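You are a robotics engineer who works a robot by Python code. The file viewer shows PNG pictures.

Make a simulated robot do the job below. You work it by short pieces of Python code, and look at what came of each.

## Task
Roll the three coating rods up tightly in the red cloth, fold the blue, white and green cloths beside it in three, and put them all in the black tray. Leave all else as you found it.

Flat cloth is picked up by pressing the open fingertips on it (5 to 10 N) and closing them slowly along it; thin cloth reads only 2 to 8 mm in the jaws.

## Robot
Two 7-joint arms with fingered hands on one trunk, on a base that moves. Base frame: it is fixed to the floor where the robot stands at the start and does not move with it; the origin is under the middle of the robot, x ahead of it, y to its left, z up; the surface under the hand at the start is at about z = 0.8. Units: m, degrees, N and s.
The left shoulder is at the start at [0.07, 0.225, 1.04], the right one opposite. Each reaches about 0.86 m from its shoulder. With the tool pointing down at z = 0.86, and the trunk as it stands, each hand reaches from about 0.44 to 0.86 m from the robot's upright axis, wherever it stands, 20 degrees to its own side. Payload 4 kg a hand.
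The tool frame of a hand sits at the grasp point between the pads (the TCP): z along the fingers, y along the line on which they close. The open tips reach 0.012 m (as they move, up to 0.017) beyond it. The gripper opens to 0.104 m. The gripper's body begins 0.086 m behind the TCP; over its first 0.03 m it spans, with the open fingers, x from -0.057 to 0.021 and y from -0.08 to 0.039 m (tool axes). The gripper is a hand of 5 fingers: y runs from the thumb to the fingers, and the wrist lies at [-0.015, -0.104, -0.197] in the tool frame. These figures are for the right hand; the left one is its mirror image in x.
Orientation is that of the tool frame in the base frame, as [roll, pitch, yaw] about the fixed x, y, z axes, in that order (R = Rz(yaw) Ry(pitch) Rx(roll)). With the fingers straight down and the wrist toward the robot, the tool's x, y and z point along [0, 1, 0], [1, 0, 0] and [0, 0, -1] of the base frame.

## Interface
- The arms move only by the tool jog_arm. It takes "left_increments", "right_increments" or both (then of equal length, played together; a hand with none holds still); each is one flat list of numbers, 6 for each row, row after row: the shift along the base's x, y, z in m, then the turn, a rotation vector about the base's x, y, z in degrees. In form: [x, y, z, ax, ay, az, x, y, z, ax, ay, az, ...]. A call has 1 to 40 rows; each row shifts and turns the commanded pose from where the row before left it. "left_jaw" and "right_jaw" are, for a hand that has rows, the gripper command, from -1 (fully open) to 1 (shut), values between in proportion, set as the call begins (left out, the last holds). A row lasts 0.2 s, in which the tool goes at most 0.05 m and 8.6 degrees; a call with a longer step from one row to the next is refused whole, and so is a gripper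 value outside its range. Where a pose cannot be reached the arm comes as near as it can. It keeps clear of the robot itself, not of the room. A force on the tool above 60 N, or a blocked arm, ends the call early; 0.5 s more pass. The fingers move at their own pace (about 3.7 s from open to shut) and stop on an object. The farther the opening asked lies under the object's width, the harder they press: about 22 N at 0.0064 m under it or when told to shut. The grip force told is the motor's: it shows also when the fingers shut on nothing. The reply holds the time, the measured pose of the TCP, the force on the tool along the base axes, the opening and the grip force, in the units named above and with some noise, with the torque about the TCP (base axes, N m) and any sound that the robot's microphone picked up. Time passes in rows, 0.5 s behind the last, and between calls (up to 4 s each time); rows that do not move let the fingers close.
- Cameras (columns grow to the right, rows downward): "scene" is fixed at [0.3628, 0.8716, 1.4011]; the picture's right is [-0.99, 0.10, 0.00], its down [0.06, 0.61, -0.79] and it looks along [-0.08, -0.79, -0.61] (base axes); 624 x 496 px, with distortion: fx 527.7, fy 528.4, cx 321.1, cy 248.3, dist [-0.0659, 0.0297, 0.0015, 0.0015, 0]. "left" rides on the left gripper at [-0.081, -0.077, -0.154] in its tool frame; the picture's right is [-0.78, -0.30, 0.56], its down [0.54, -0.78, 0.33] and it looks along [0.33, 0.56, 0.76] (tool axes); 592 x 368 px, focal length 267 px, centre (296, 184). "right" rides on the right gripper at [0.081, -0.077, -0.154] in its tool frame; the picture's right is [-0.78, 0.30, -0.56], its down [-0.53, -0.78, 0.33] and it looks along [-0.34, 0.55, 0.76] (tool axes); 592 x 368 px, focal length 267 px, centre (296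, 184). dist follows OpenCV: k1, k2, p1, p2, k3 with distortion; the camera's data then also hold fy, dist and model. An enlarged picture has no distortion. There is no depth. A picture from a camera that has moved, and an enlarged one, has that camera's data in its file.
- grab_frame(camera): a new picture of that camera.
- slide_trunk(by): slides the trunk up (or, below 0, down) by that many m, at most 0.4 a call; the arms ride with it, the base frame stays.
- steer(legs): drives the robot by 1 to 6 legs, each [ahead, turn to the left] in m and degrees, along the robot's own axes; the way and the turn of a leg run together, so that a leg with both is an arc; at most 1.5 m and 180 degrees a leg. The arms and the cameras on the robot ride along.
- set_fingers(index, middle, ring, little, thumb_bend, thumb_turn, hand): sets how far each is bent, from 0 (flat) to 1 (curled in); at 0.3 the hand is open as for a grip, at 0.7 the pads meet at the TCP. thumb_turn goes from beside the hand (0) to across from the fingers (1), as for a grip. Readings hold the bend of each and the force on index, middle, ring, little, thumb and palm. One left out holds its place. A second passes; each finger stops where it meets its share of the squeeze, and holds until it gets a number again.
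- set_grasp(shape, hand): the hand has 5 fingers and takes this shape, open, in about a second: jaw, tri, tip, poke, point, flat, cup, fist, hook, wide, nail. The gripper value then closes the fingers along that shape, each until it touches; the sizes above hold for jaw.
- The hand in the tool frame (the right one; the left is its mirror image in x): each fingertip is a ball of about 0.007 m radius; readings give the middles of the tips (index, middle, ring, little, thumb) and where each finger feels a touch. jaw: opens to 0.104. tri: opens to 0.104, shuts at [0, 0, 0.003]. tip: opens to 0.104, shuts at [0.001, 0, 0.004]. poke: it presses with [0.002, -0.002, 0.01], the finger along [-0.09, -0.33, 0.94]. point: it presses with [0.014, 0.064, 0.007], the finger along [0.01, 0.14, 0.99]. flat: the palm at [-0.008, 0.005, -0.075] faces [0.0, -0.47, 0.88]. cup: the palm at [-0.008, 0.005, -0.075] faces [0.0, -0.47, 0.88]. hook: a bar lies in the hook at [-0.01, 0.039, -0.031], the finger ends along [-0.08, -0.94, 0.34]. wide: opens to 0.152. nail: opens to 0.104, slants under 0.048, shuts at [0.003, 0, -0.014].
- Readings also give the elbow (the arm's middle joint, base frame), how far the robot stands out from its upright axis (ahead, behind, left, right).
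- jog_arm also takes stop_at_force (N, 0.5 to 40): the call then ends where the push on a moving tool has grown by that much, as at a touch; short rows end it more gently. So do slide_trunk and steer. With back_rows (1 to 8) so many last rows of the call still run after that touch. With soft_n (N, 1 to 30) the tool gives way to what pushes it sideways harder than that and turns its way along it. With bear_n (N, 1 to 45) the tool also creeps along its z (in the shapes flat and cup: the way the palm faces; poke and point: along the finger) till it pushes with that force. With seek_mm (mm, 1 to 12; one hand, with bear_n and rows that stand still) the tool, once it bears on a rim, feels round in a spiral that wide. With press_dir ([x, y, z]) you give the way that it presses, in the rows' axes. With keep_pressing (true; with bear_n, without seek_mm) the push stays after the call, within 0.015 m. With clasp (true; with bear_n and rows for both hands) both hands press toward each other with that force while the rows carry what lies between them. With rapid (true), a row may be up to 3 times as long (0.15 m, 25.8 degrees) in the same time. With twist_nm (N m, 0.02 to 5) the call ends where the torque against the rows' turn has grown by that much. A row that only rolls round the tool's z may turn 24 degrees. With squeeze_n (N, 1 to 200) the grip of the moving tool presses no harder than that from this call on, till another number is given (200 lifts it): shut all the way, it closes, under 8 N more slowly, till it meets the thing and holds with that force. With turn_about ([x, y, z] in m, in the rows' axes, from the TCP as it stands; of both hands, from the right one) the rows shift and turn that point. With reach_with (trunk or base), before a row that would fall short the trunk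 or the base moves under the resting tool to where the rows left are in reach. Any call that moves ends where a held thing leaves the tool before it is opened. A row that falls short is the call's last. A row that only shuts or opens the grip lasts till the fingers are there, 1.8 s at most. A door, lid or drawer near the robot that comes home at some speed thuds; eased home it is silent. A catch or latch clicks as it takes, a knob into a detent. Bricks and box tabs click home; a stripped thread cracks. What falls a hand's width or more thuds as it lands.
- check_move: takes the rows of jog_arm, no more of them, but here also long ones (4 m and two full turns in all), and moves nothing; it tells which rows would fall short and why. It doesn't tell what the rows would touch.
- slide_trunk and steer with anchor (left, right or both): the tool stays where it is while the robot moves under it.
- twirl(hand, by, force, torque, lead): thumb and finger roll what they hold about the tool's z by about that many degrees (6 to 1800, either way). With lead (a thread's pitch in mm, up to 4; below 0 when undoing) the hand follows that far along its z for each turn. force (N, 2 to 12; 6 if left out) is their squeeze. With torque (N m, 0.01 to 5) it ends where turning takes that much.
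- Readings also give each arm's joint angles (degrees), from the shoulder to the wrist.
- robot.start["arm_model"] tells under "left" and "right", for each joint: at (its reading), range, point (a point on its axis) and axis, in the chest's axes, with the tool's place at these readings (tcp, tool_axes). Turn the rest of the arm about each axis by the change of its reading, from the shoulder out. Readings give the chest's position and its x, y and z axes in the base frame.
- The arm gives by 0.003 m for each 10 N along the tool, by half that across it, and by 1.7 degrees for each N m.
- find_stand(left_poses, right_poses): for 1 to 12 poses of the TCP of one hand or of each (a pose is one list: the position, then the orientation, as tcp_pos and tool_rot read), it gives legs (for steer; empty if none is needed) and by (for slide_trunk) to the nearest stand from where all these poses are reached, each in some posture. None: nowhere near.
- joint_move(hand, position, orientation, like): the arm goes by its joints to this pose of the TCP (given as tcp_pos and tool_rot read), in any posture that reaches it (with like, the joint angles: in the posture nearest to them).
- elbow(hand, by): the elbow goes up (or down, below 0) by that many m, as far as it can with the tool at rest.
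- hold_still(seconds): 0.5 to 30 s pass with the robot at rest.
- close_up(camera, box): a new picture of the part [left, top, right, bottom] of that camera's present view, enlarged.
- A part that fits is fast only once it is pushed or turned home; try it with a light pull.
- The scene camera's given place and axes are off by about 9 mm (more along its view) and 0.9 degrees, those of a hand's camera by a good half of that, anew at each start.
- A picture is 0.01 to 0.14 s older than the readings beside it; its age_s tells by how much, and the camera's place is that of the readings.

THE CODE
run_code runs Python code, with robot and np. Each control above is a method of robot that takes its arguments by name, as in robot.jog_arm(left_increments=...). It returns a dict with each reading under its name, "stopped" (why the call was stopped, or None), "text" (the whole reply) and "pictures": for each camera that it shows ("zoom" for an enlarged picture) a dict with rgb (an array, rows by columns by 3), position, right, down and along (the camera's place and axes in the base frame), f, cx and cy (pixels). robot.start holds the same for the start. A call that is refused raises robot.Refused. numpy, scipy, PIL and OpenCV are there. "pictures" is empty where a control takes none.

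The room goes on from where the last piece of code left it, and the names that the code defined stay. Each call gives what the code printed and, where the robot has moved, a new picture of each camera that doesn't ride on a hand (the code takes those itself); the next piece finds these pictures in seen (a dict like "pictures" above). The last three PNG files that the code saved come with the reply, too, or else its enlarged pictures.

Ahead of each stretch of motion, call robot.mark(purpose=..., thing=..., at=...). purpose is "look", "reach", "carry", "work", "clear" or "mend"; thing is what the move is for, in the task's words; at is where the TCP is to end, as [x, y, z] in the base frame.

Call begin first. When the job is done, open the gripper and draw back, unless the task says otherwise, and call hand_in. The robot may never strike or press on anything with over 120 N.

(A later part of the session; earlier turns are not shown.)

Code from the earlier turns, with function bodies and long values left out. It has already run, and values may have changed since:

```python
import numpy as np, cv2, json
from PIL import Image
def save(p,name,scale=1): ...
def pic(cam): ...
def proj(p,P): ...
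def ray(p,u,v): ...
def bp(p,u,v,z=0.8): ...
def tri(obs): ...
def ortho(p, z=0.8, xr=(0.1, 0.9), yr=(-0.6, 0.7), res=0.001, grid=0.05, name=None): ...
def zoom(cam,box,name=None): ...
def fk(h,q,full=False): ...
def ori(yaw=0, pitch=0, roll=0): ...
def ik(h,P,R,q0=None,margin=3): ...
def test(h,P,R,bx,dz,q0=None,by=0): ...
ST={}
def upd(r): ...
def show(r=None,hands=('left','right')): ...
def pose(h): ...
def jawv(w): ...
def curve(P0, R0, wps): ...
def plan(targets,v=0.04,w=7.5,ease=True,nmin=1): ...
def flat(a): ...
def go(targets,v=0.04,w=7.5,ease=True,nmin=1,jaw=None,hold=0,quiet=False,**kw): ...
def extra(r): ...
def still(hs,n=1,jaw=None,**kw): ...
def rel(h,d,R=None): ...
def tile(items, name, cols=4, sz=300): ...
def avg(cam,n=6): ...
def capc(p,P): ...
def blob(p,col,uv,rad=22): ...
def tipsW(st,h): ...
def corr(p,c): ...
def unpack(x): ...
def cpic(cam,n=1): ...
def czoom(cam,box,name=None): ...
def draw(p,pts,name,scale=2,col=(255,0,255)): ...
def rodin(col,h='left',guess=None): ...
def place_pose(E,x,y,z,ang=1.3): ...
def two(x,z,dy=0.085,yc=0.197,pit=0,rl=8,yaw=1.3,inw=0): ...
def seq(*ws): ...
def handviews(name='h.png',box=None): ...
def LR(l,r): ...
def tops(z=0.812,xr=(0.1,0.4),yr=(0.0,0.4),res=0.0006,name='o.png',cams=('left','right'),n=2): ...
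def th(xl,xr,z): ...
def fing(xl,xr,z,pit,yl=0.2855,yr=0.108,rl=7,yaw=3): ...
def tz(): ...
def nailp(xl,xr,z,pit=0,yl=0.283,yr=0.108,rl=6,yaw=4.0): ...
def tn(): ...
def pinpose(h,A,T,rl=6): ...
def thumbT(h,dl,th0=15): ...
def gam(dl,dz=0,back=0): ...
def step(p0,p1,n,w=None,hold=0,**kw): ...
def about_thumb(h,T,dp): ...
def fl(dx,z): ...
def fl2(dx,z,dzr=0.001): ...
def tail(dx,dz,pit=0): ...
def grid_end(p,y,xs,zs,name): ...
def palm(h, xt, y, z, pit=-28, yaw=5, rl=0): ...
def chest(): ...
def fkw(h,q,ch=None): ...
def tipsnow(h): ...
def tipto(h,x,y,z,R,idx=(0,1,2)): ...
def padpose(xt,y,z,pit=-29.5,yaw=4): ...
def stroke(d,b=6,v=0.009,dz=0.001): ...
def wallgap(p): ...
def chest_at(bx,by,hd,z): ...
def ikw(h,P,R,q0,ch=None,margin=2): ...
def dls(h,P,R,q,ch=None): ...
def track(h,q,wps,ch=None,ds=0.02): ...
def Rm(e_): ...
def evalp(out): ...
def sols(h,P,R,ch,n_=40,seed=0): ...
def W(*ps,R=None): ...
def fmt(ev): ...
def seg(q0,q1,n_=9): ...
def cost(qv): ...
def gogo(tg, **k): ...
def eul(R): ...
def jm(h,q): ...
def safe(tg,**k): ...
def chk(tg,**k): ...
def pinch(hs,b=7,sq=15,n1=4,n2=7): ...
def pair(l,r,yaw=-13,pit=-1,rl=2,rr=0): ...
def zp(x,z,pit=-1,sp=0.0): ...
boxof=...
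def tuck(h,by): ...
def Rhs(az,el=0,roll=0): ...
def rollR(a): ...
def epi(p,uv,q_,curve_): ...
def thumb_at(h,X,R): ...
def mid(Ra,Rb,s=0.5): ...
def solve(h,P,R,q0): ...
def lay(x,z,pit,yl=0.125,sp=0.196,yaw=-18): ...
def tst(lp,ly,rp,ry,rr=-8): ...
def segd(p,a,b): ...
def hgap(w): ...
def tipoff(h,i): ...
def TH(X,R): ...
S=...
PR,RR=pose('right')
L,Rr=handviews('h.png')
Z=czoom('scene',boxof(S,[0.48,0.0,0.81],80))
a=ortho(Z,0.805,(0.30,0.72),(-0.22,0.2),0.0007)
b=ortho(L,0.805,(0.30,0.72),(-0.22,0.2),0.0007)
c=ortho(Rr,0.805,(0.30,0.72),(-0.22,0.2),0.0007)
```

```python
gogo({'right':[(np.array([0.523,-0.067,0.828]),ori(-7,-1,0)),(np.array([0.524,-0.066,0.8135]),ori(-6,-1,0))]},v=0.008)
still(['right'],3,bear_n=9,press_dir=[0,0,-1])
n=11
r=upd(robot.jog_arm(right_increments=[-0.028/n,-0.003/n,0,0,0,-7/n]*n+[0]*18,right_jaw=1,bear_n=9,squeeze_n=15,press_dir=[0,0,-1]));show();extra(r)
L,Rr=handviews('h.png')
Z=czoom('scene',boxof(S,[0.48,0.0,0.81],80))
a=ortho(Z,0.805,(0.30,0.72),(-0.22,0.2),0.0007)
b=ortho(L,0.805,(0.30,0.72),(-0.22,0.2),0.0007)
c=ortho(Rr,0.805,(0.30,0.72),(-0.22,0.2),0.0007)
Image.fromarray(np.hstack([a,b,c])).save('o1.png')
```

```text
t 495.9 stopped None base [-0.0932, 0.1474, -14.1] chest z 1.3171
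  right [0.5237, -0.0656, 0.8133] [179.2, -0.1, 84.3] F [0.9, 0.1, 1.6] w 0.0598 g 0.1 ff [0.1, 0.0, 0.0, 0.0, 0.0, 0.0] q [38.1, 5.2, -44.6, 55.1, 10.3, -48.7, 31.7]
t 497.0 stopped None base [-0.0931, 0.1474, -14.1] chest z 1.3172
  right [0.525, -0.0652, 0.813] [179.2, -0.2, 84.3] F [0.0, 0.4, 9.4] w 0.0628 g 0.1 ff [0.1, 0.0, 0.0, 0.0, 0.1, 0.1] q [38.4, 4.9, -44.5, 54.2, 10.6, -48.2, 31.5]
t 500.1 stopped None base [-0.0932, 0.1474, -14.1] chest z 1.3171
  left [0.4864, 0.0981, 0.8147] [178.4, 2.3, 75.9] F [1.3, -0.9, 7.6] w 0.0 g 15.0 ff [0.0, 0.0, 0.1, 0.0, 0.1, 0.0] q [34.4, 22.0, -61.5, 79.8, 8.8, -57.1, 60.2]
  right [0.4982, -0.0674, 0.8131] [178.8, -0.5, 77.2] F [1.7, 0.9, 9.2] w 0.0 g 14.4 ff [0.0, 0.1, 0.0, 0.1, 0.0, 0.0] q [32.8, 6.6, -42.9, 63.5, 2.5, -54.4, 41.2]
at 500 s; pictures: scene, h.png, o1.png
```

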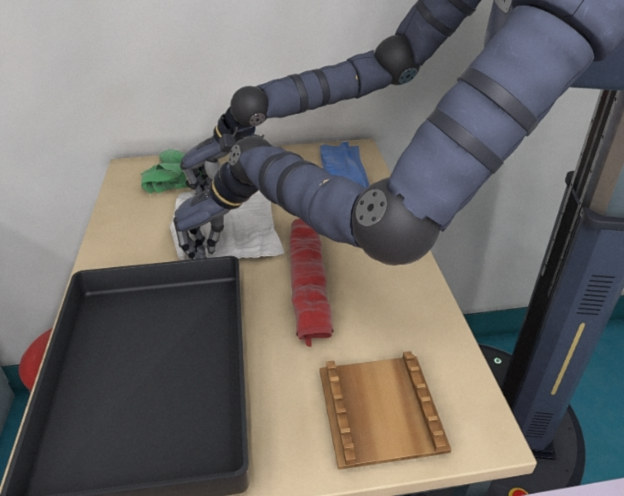

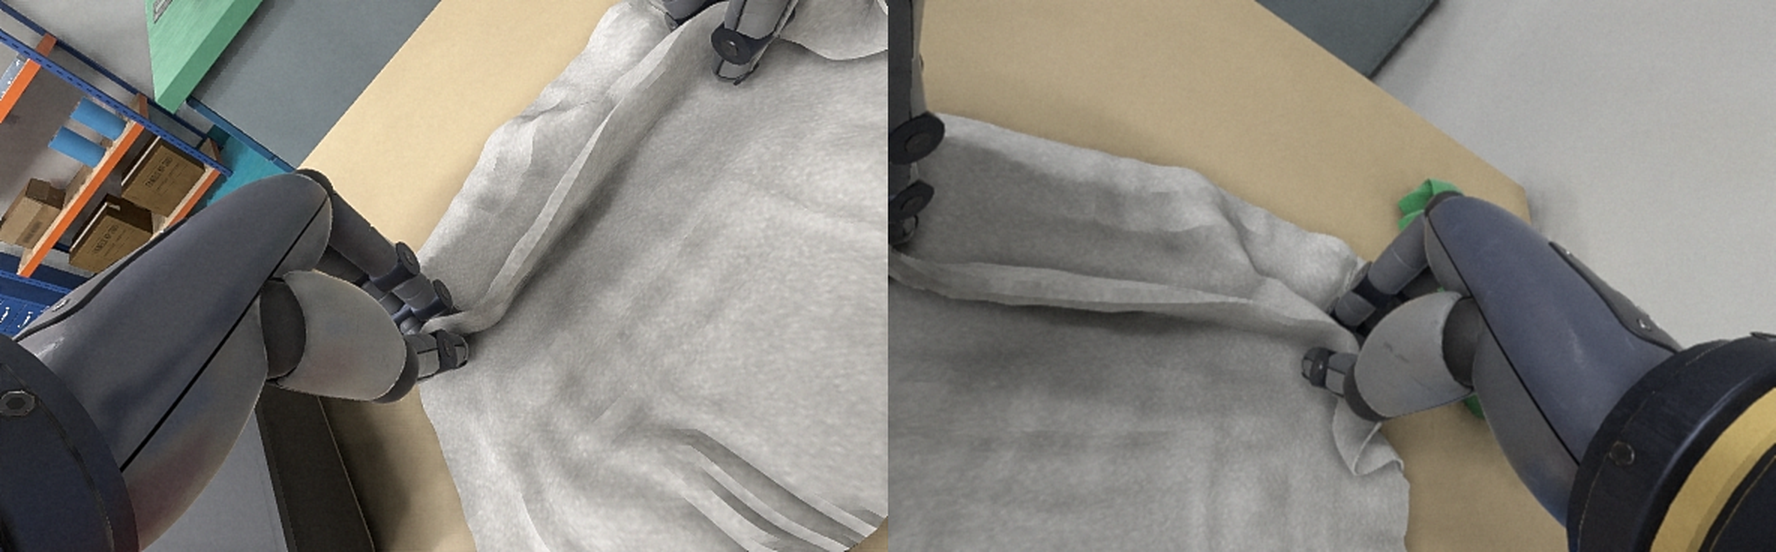

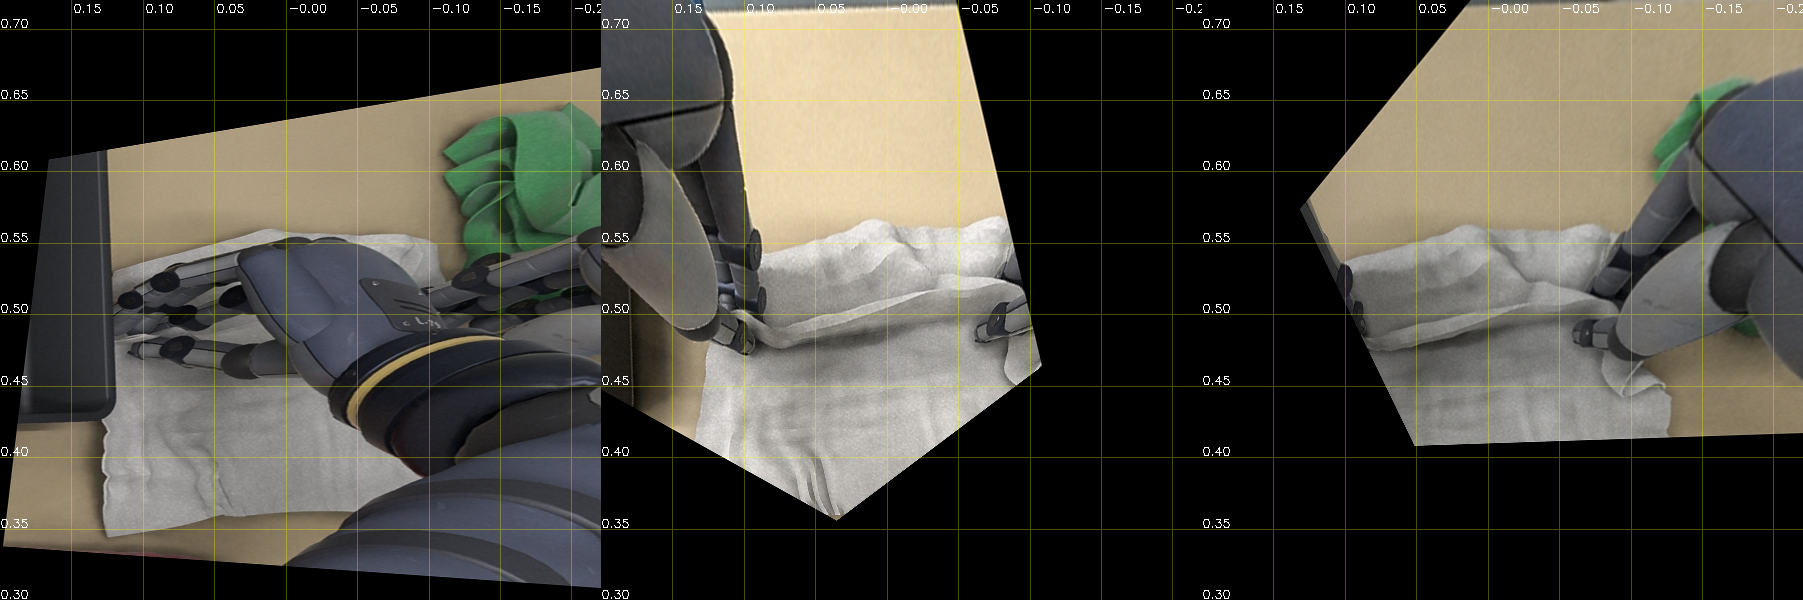

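```python
robot.mark(purpose='work',thing='white cloth (fold in three)',at=[0.384,0.10,0.826])
def zq(xl,xr,z,pit): return pair((xl,0.099,z),(xr,-0.071,z-0.001),yaw=-14,pit=pit)
ws=[zq(0.481,0.494,0.835,-2),zq(0.466,0.481,0.855,-4),zq(0.43,0.448,0.866,-8),zq(0.398,0.416,0.85,-13),zq(0.385,0.402,0.829,-16)]
print(hgap(ws[-1]))
if safe(seq(*ws),v=0.012):
    gogo(seq(*ws),v=0.012)
    L,Rr=handviews('h.png')
    Z=czoom('scene',boxof(S,[0.42,0.0,0.81],70),'z.png')
    b=ortho(L,0.805,(0.28,0.58),(-0.18,0.18),0.0006)
    c=ortho(Rr,0.805,(0.28,0.58),(-0.18,0.18),0.0006)
    Image.fromarray(np.hstack([b,c])).save('o1.png')
```

```text
[0.026 0.046 0.047]
left er 0.000 mg 41 j4 wall 0.405 ez 1.03 ey 0.41..0.45 [ 19.  27. -66. 101. -23. -64.  79.]
right er 0.000 mg 30 j2 wall 0.069 ez 1.01 ey -0.19..-0.16 [ 12.  18. -44.  93. -21. -54.  57.]
every row is in reach
t 503.5 stopped None base [-0.0931, 0.1474, -14.1] chest z 1.3171
  left [0.3841, 0.0994, 0.8249] [164.3, 1.5, 75.7] F [1.0, -1.3, 2.8] w 0.0 g 14.8 ff [0.0, 0.1, 0.0, 0.0, 0.0, 0.0] q [18.5, 26.7, -65.7, 100.9, -23.1, -64.0, 78.0]
  right [0.4015, -0.0724, 0.8222] [164.3, 0.4, 76.0] F [-1.1, 1.2, 2.6] w 0.0 g 14.8 ff [0.0, 0.1, 0.1, 0.1, 0.0, 0.0] q [11.5, 17.6, -43.8, 92.8, -21.6, -53.5, 56.9]
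at 504 s; pictures: scene, h.png, z.png, o1.png
```

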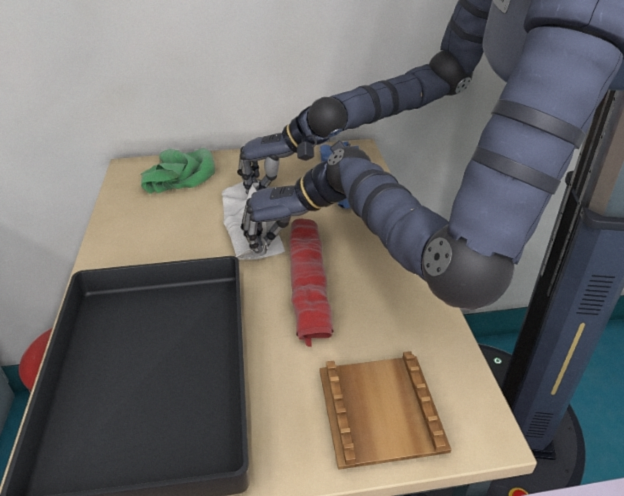

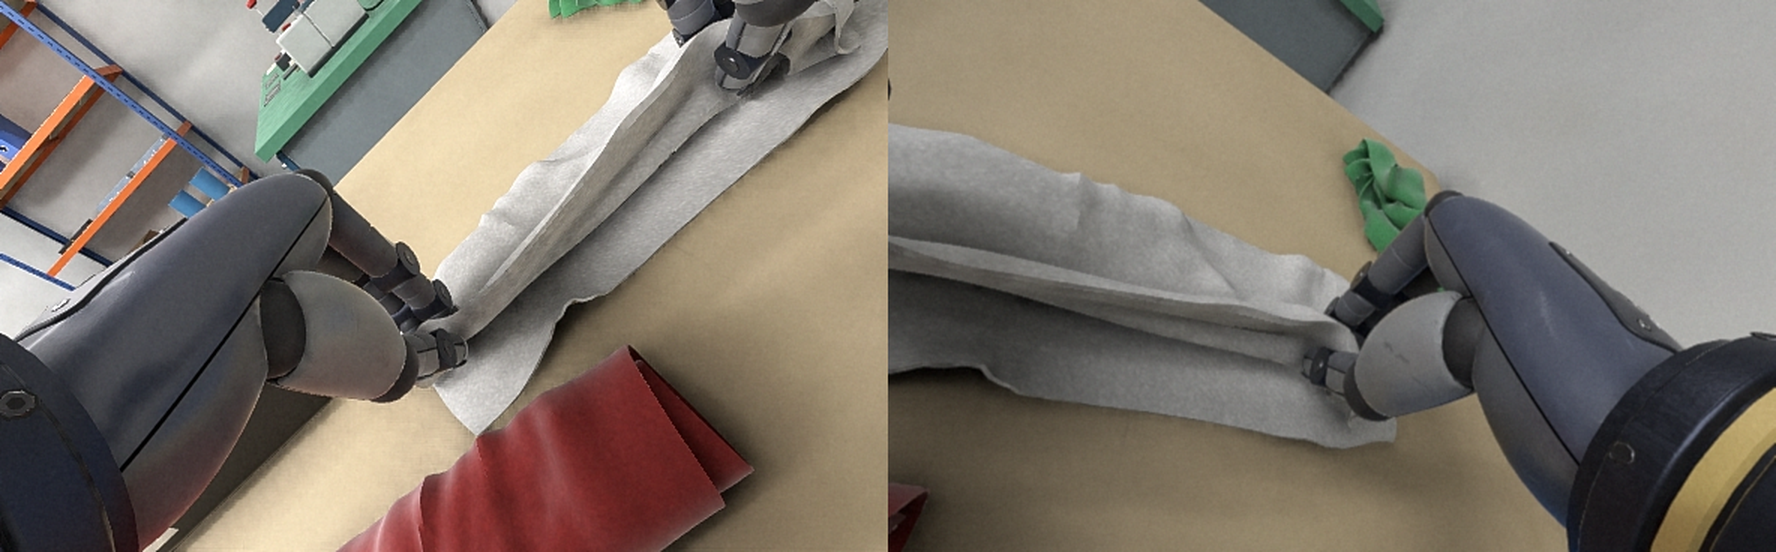

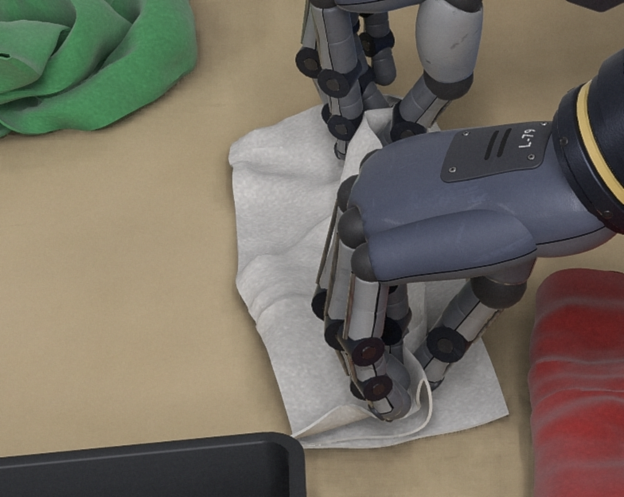

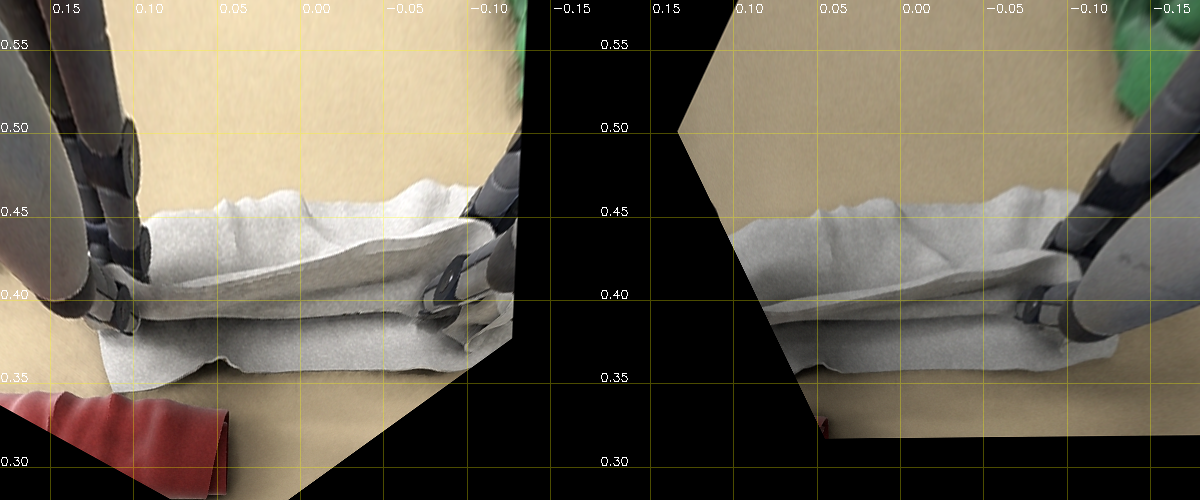

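```python
robot.mark(purpose='clear',thing='white cloth',at=[0.36,0.11,0.93])
j=jawv(0.03)
w1=zq(0.372,0.39,0.831,-10);w2=zq(0.343,0.358,0.8345,-2);w3=zq(0.335,0.35,0.86,-2);w4=pair((0.37,0.115,0.92),(0.39,-0.085,0.92),yaw=-14,pit=-8)
if safe(seq(w1,w2,w3,w4),v=0.012):
    gogo(seq(w1),v=0.0025,jaw={'left':j,'right':j},hold=1)
    gogo(seq(w2,w3,w4),v=0.012)
    L,Rr=handviews('h.png')
    Z=czoom('scene',boxof(S,[0.42,0.0,0.81],70),'z.png')
    b=ortho(L,0.81,(0.28,0.58),(-0.18,0.18),0.0006)
    c=ortho(Rr,0.81,(0.28,0.58),(-0.18,0.18),0.0006)
    Image.fromarray(np.hstack([b,c])).save('o1.png')
```

```text
left er 0.000 mg 25 j4 wall 0.410 ez 1.03 ey 0.45..0.47 [ 24.  31. -61. 119.  -4. -81.  67.]
right er 0.000 mg 35 j4 wall 0.042 ez 1.01 ey -0.22..-0.19 [ 18.  22. -40. 109.  -3. -75.  45.]
every row is in reach
t 506.0 stopped None base [-0.0932, 0.1474, -14.1] chest z 1.3165
  left [0.3722, 0.0998, 0.8302] [169.9, 2.2, 76.3] F [1.7, 1.0, 0.9] w 0.0304 g 0.0 ff [0.0, 0.0, 0.0, 0.0, 0.1, 0.1] q [20.2, 27.1, -65.6, 103.7, -14.8, -68.0, 74.9]
  right [0.3887, -0.0714, 0.8308] [169.9, 0.0, 75.9] F [0.3, -0.1, -0.4] w 0.0295 g 0.0 ff [0.1, 0.0, 0.0, 0.0, 0.1, 0.1] q [12.6, 18.7, -43.3, 96.5, -13.2, -60.0, 52.1]
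t 508.8 stopped None base [-0.0932, 0.1474, -14.1] chest z 1.3167
  left [0.37, 0.115, 0.9205] [172.2, 2.1, 75.9] F [1.6, 0.3, 1.3] w 0.0304 g 0.1 ff [0.1, 0.0, 0.1, 0.1, 0.0, 0.0] q [24.6, 31.0, -60.9, 119.1, -3.2, -81.4, 67.1]
  right [0.3903, -0.0857, 0.9197] [172.4, -0.2, 75.9] F [-1.3, 0.1, -0.6] w 0.0295 g 0.1 ff [0.0, 0.0, 0.0, 0.0, 0.0, 0.0] q [18.0, 21.4, -39.8, 108.9, -2.1, -75.3, 45.0]
at 509 s; pictures: scene, h.png, z.png, o1.png
```

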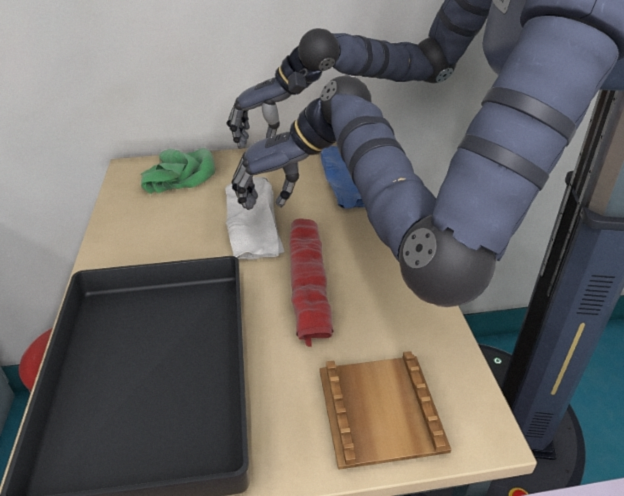

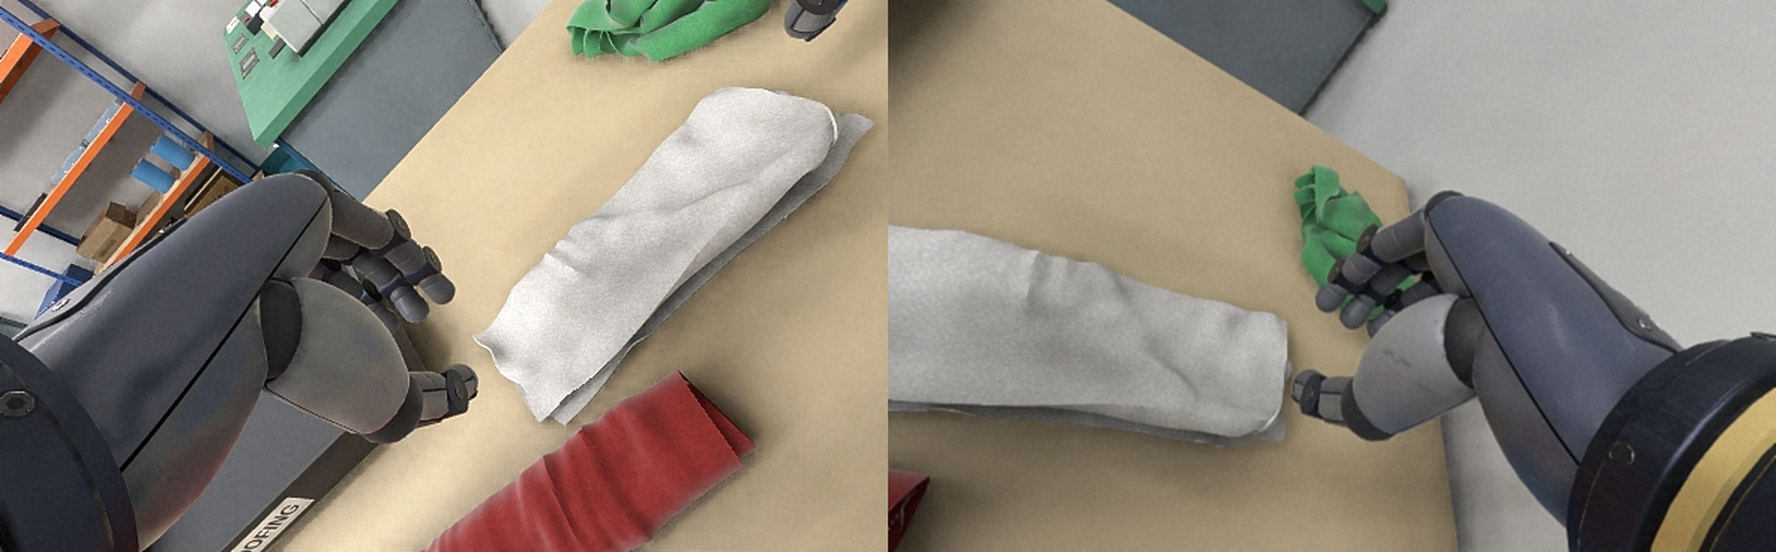

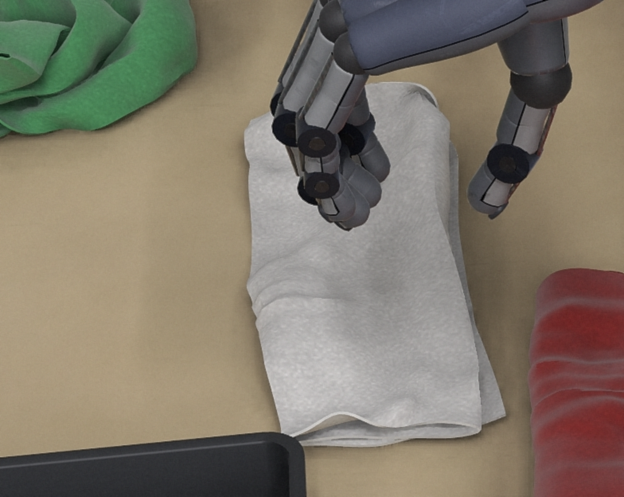

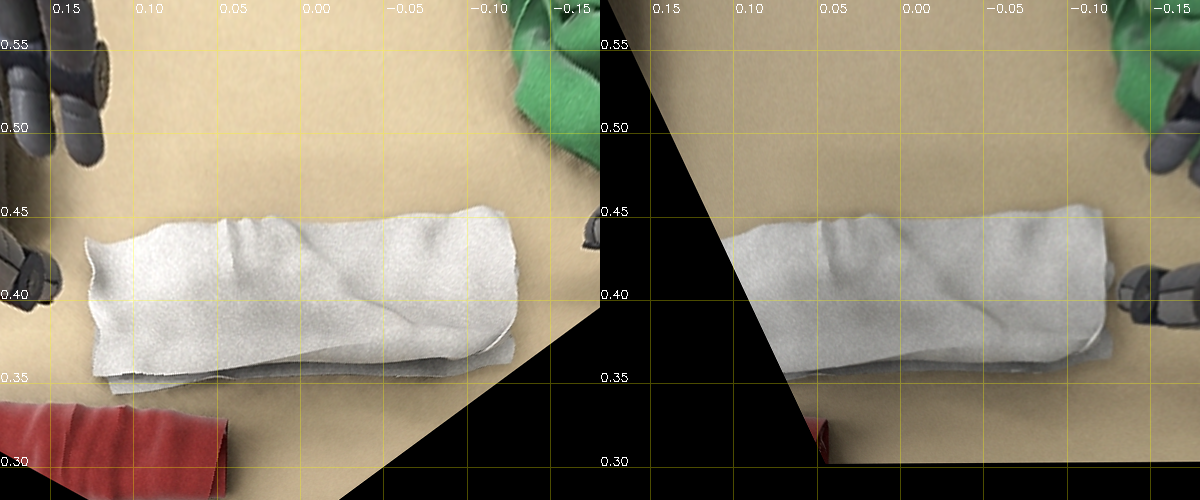

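```python
S=cpic('scene',3)
G=np.array([0.57,-0.2,0.82])
def up(p,name,k=2): Image.fromarray(p['rgb']).resize((p['rgb'].shape[1]*k,p['rgb'].shape[0]*k),Image.LANCZOS).save(name)
Zs=czoom('scene',boxof(S,G,50));up(Zs,'zs.png')
Zr=czoom('right',boxof(Rr,G,75));Zl=czoom('left',boxof(L,G,85))
up(Zr,'zr.png');up(Zl,'zl.png')
```

```text
at 509 s; pictures: zs.png, zr.png, zl.png
```

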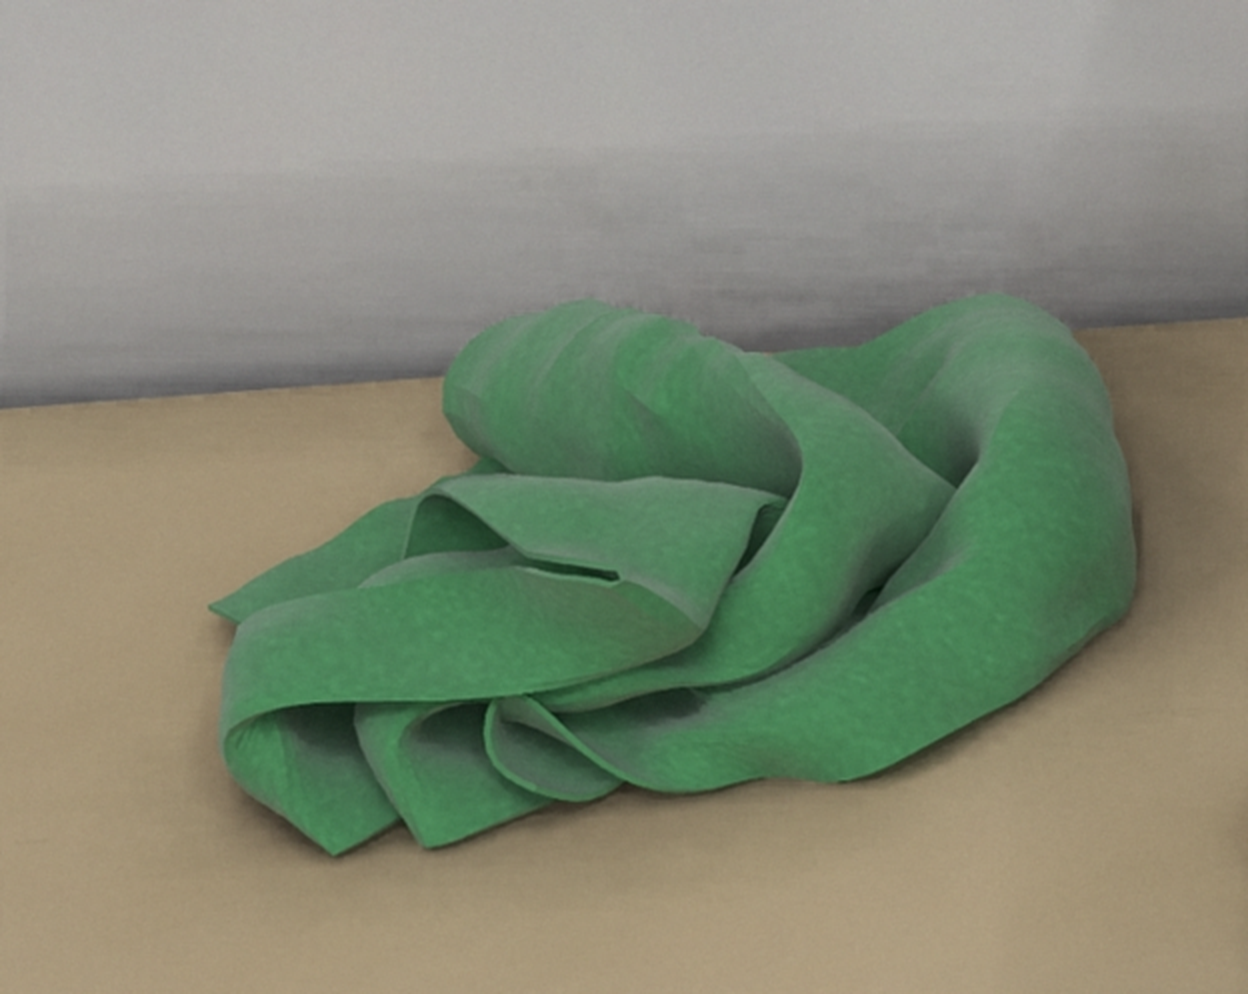

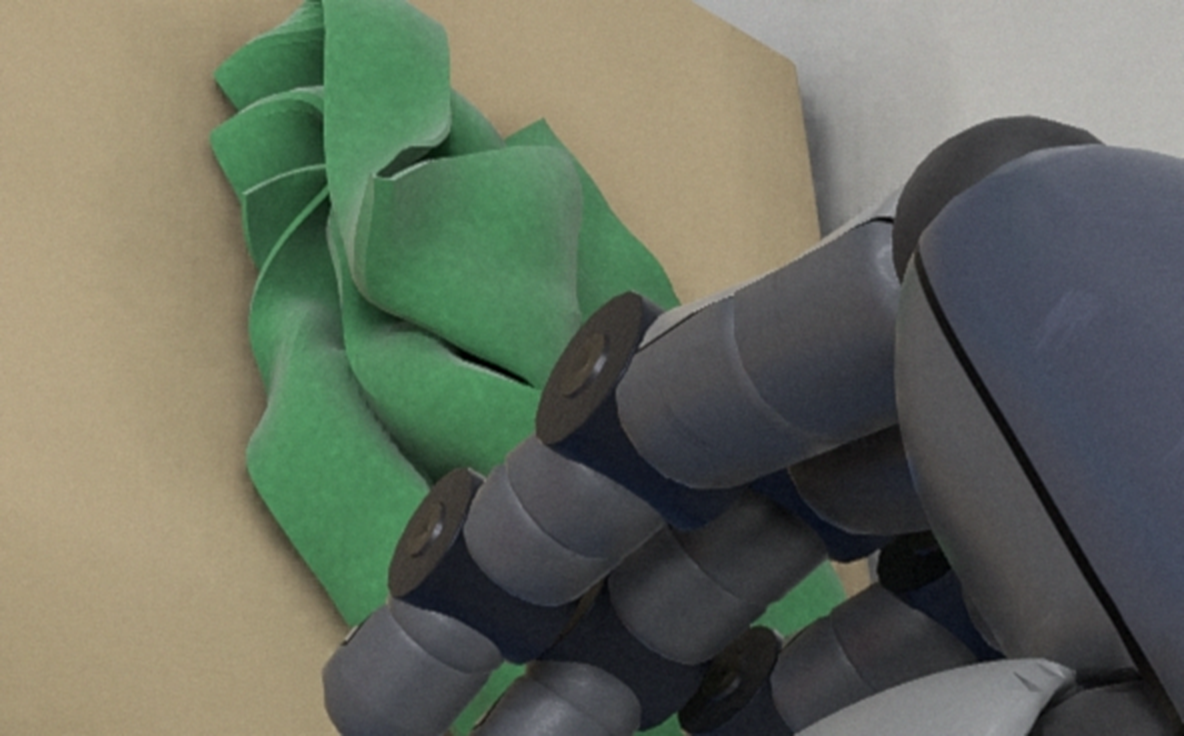

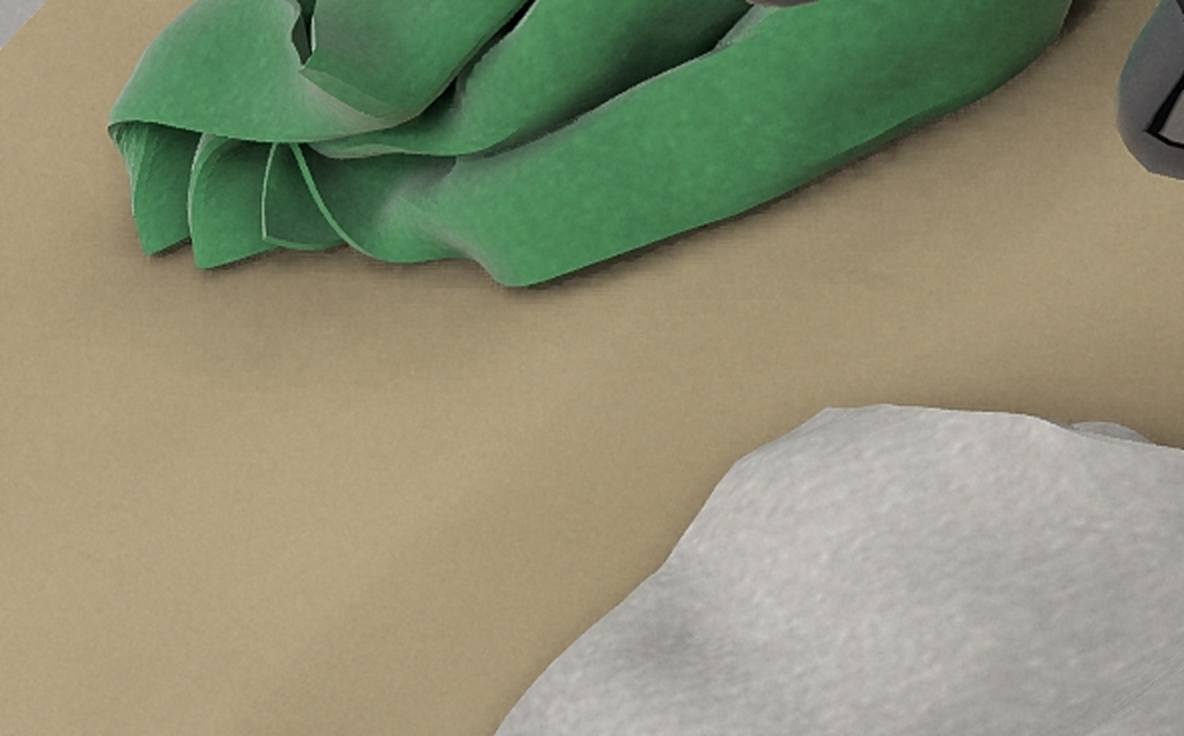

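```python
print({k:v for k,v in ST.items() if 'stand' in k or 'out' in k},ST['right_elbow'])
robot.mark(purpose='reach',thing='green cloth',at=[0.60,-0.15,0.93])
tuck('right',-0.035)
r=upd(robot.steer(legs=[[0.088,0]]));show();extra(r);print(ST['right_elbow'])
L,Rr=handviews('h.png')
```

```text
{'stands out': [0.58, 0.27, 0.46, 0.41], "left joints allow a turn about the tool's z of": [260.0, -70.0], "right joints allow a turn about the tool's z of": [70.0, -230.0], 'right hand out of reach, approached as far as the arm can': 'row 1'} [-0.0, -0.219, 1.025]
right elbow [-0.025, -0.135, 0.995] [8.5, 7.3, -24.3, 108.9, -9.1, -72.9, 26.8]
t 511.7 stopped None base [-0.0094, 0.1244, -14.0] chest z 1.3169
  left [0.4542, 0.0939, 0.9211] [172.1, 2.0, 75.9] F [-0.1, -0.3, 1.5] w 0.0304 g 0.0 ff [0.0, 0.1, 0.0, 0.0, 0.0, 0.0] q [24.6, 31.0, -60.9, 119.0, -3.2, -81.4, 67.1]
  right [0.4741, -0.1064, 0.9204] [171.9, -0.3, 75.9] F [0.5, -0.8, -0.3] w 0.0295 g 0.0 ff [0.0, 0.1, 0.0, 0.0, 0.0, 0.0] q [8.5, 7.3, -24.4, 109.1, -9.1, -73.0, 26.9]
[0.06, -0.157, 0.995]
at 512 s; pictures: scene, h.png
```

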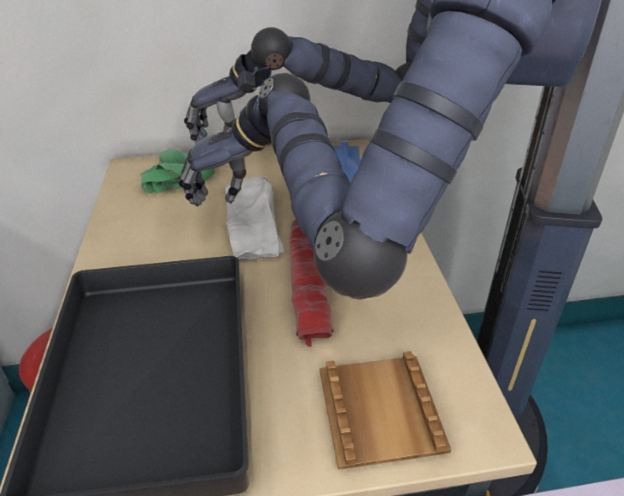

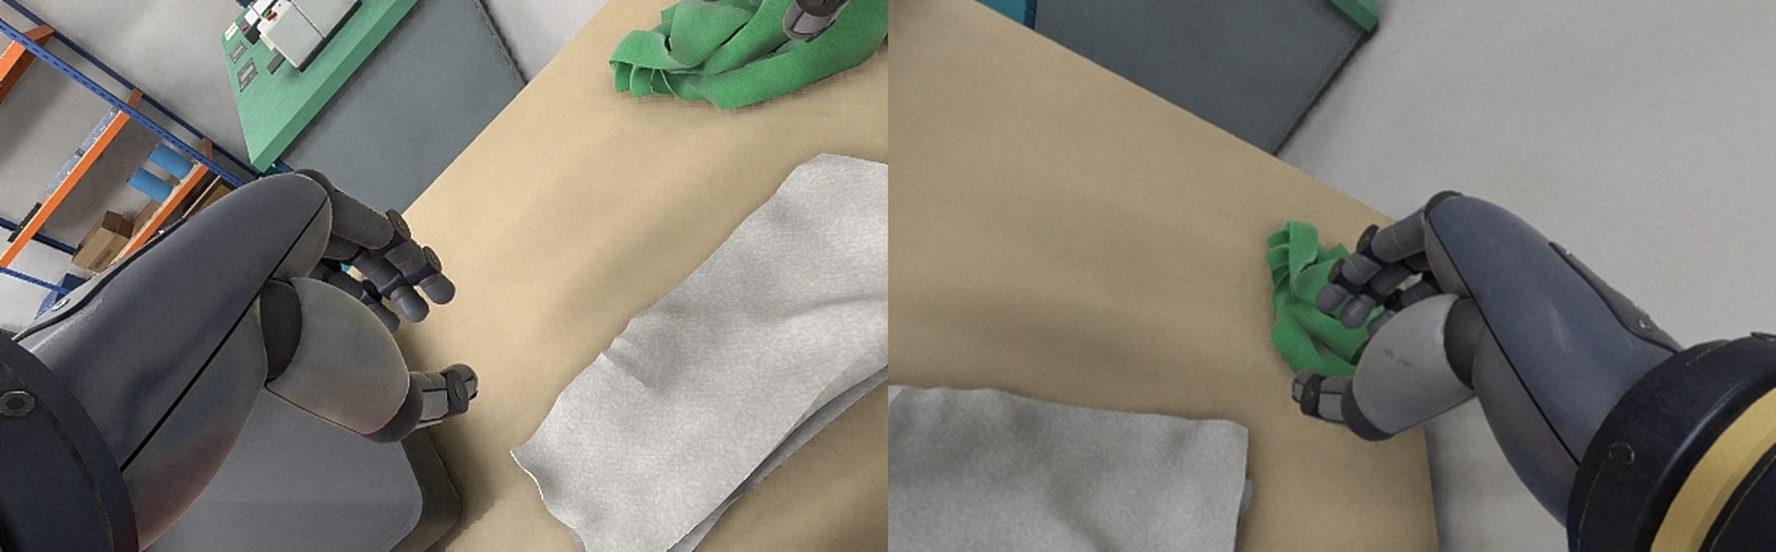

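```python
robot.mark(purpose='reach',thing='green cloth (corner)',at=[0.632,-0.212,0.88])
tg={'right':[(np.array([0.58,-0.18,0.915]),ori(-14,-5,0)),(np.array([0.63,-0.21,0.882]),ori(-14,-3,0))]}
if safe(tg,v=0.025):
    gogo(tg,v=0.025,jaw={'right':jawv(0.045)});print(ST['right_elbow'])
    L,Rr=handviews('h.png')
    Zr=czoom('right',boxof(Rr,G,130));up(Zr,'zr.png')
    ortho(Zr,0.805,(0.45,0.72),(-0.32,-0.05),0.0003,name='o1.png')
```

```text
right er 0.000 mg 29 j2 wall 0.056 ez 1.00 ey -0.19..-0.16 [ 38.   6. -19.  60.   6. -56.  16.]
every row is in reach
t 514.0 stopped None base [-0.0094, 0.1244, -14.0] chest z 1.3173
  right [0.6313, -0.2103, 0.8817] [176.9, -0.1, 76.1] F [-0.6, 0.8, 1.7] w 0.0427 g 0.1 ff [0.0, 0.1, 0.0, 0.0, 0.0, 0.0] q [39.7, 11.1, -29.3, 59.9, 11.8, -54.6, 23.0]
[0.206, -0.214, 1.078]
at 514 s; pictures: scene, h.png, zr.png, o1.png
```

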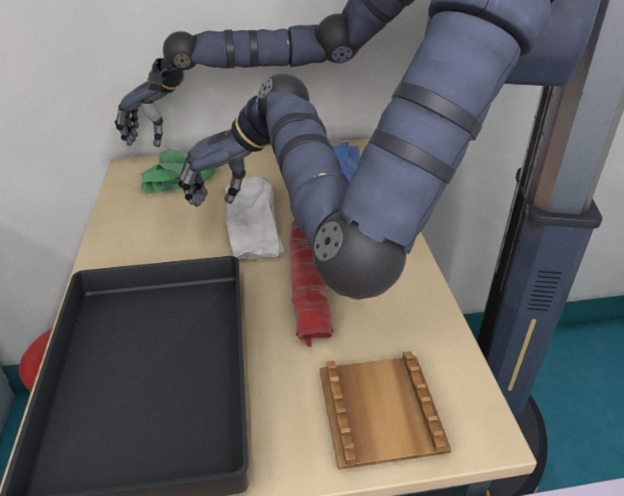

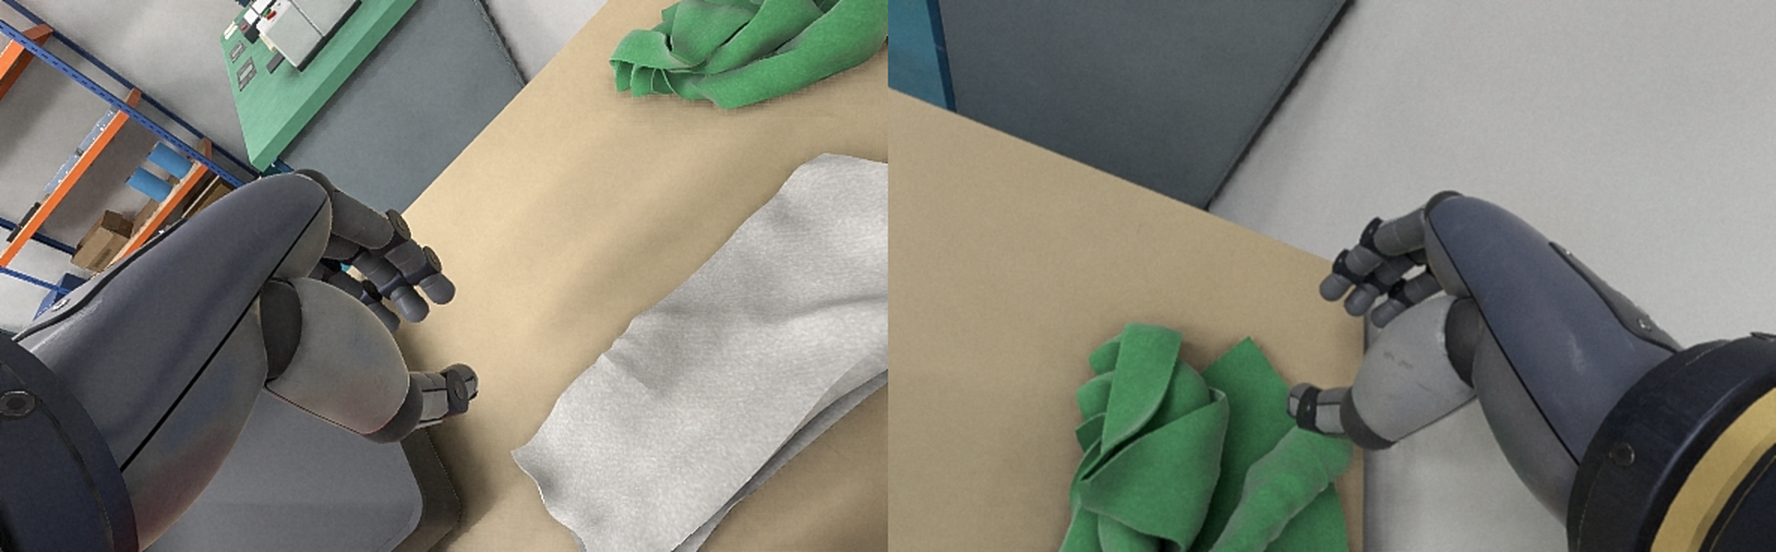

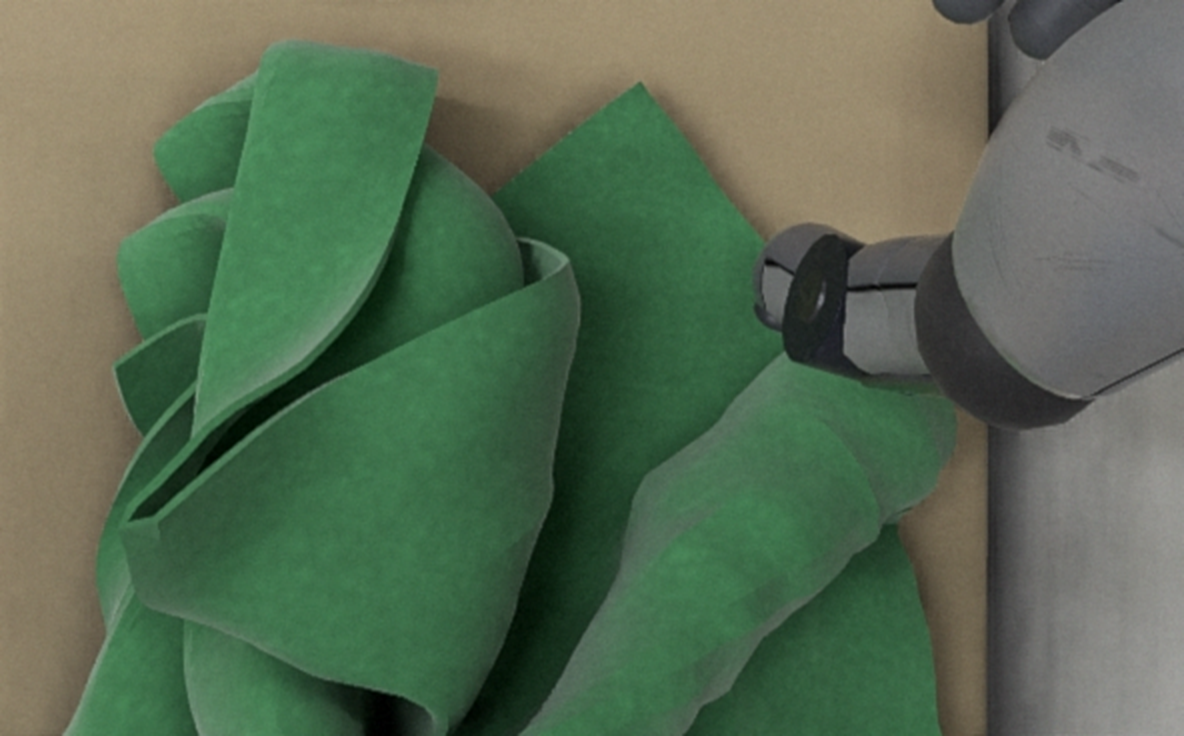

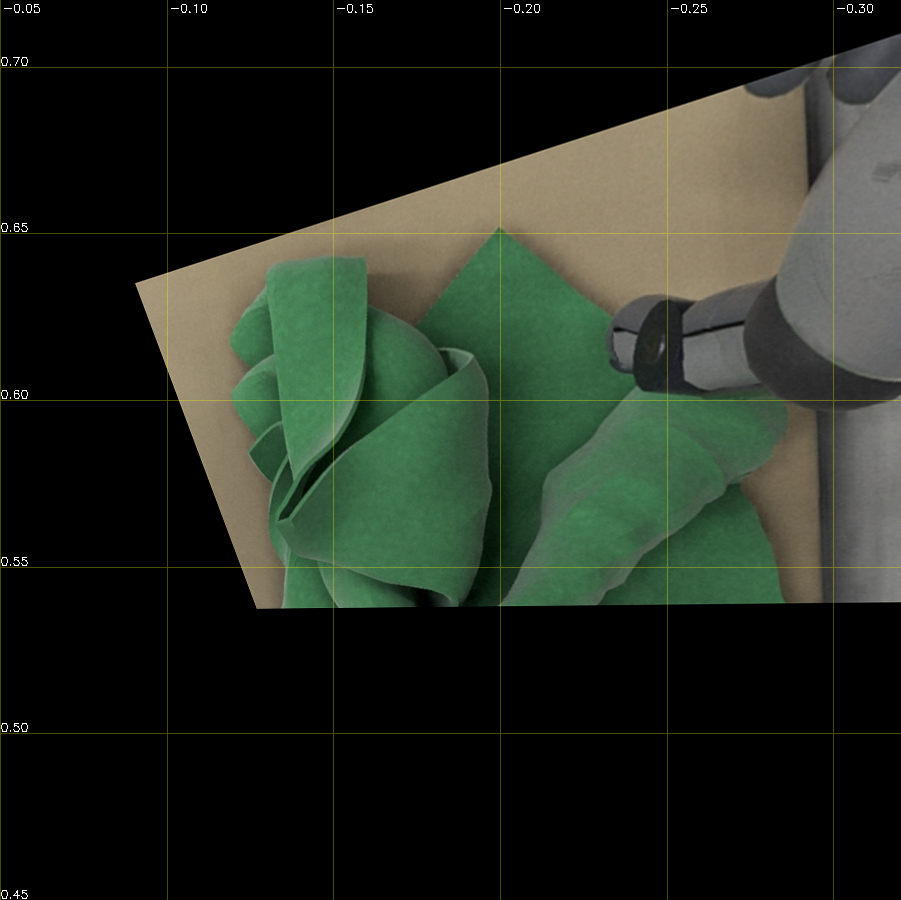

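```python
Zs=czoom('scene',boxof(S,G,50))
for n,a,b in [('A',(210,607),(641,82)),('B',(240,622),(437,72)),('F',(226,742),(270,45)),('P1',(335,853),(155,150)),('P2',(428,848),(120,255)),('K',(620,578),(130,520)),('M',(440,490),(570,262))]:
    X,er=tri([(Zs,a[0]/2,a[1]/2),(Zr,b[0]/2,b[1]/2)]);print(n,X.round(4),np.round(er,4))
Z2=czoom('scene',boxof(S,[0.62,-0.15,0.82],24));up(Z2,'zs.png')
Z3=czoom('right',boxof(Rr,[0.62,-0.155,0.82],60));up(Z3,'zr.png')
Z4=czoom('left',boxof(L,[0.62,-0.15,0.82],45));up(Z4,'zl.png')
```

```text
A [ 0.6503 -0.2001  0.8043] [0.0016 0.0016]
B [ 0.6335 -0.155   0.826 ] [0.0014 0.0014]
F [ 0.6338 -0.1294  0.817 ] [0.0013 0.0013]
P1 [ 0.6174 -0.1195  0.7994] [0.0011 0.0011]
P2 [ 0.601  -0.1201  0.7986] [0.0003 0.0003]
K [ 0.5625 -0.1302  0.8434] [0.0012 0.0012]
M [ 0.603  -0.1822  0.8348] [0.0033 0.0033]
at 514 s; pictures: zs.png, zr.png, zl.png
```

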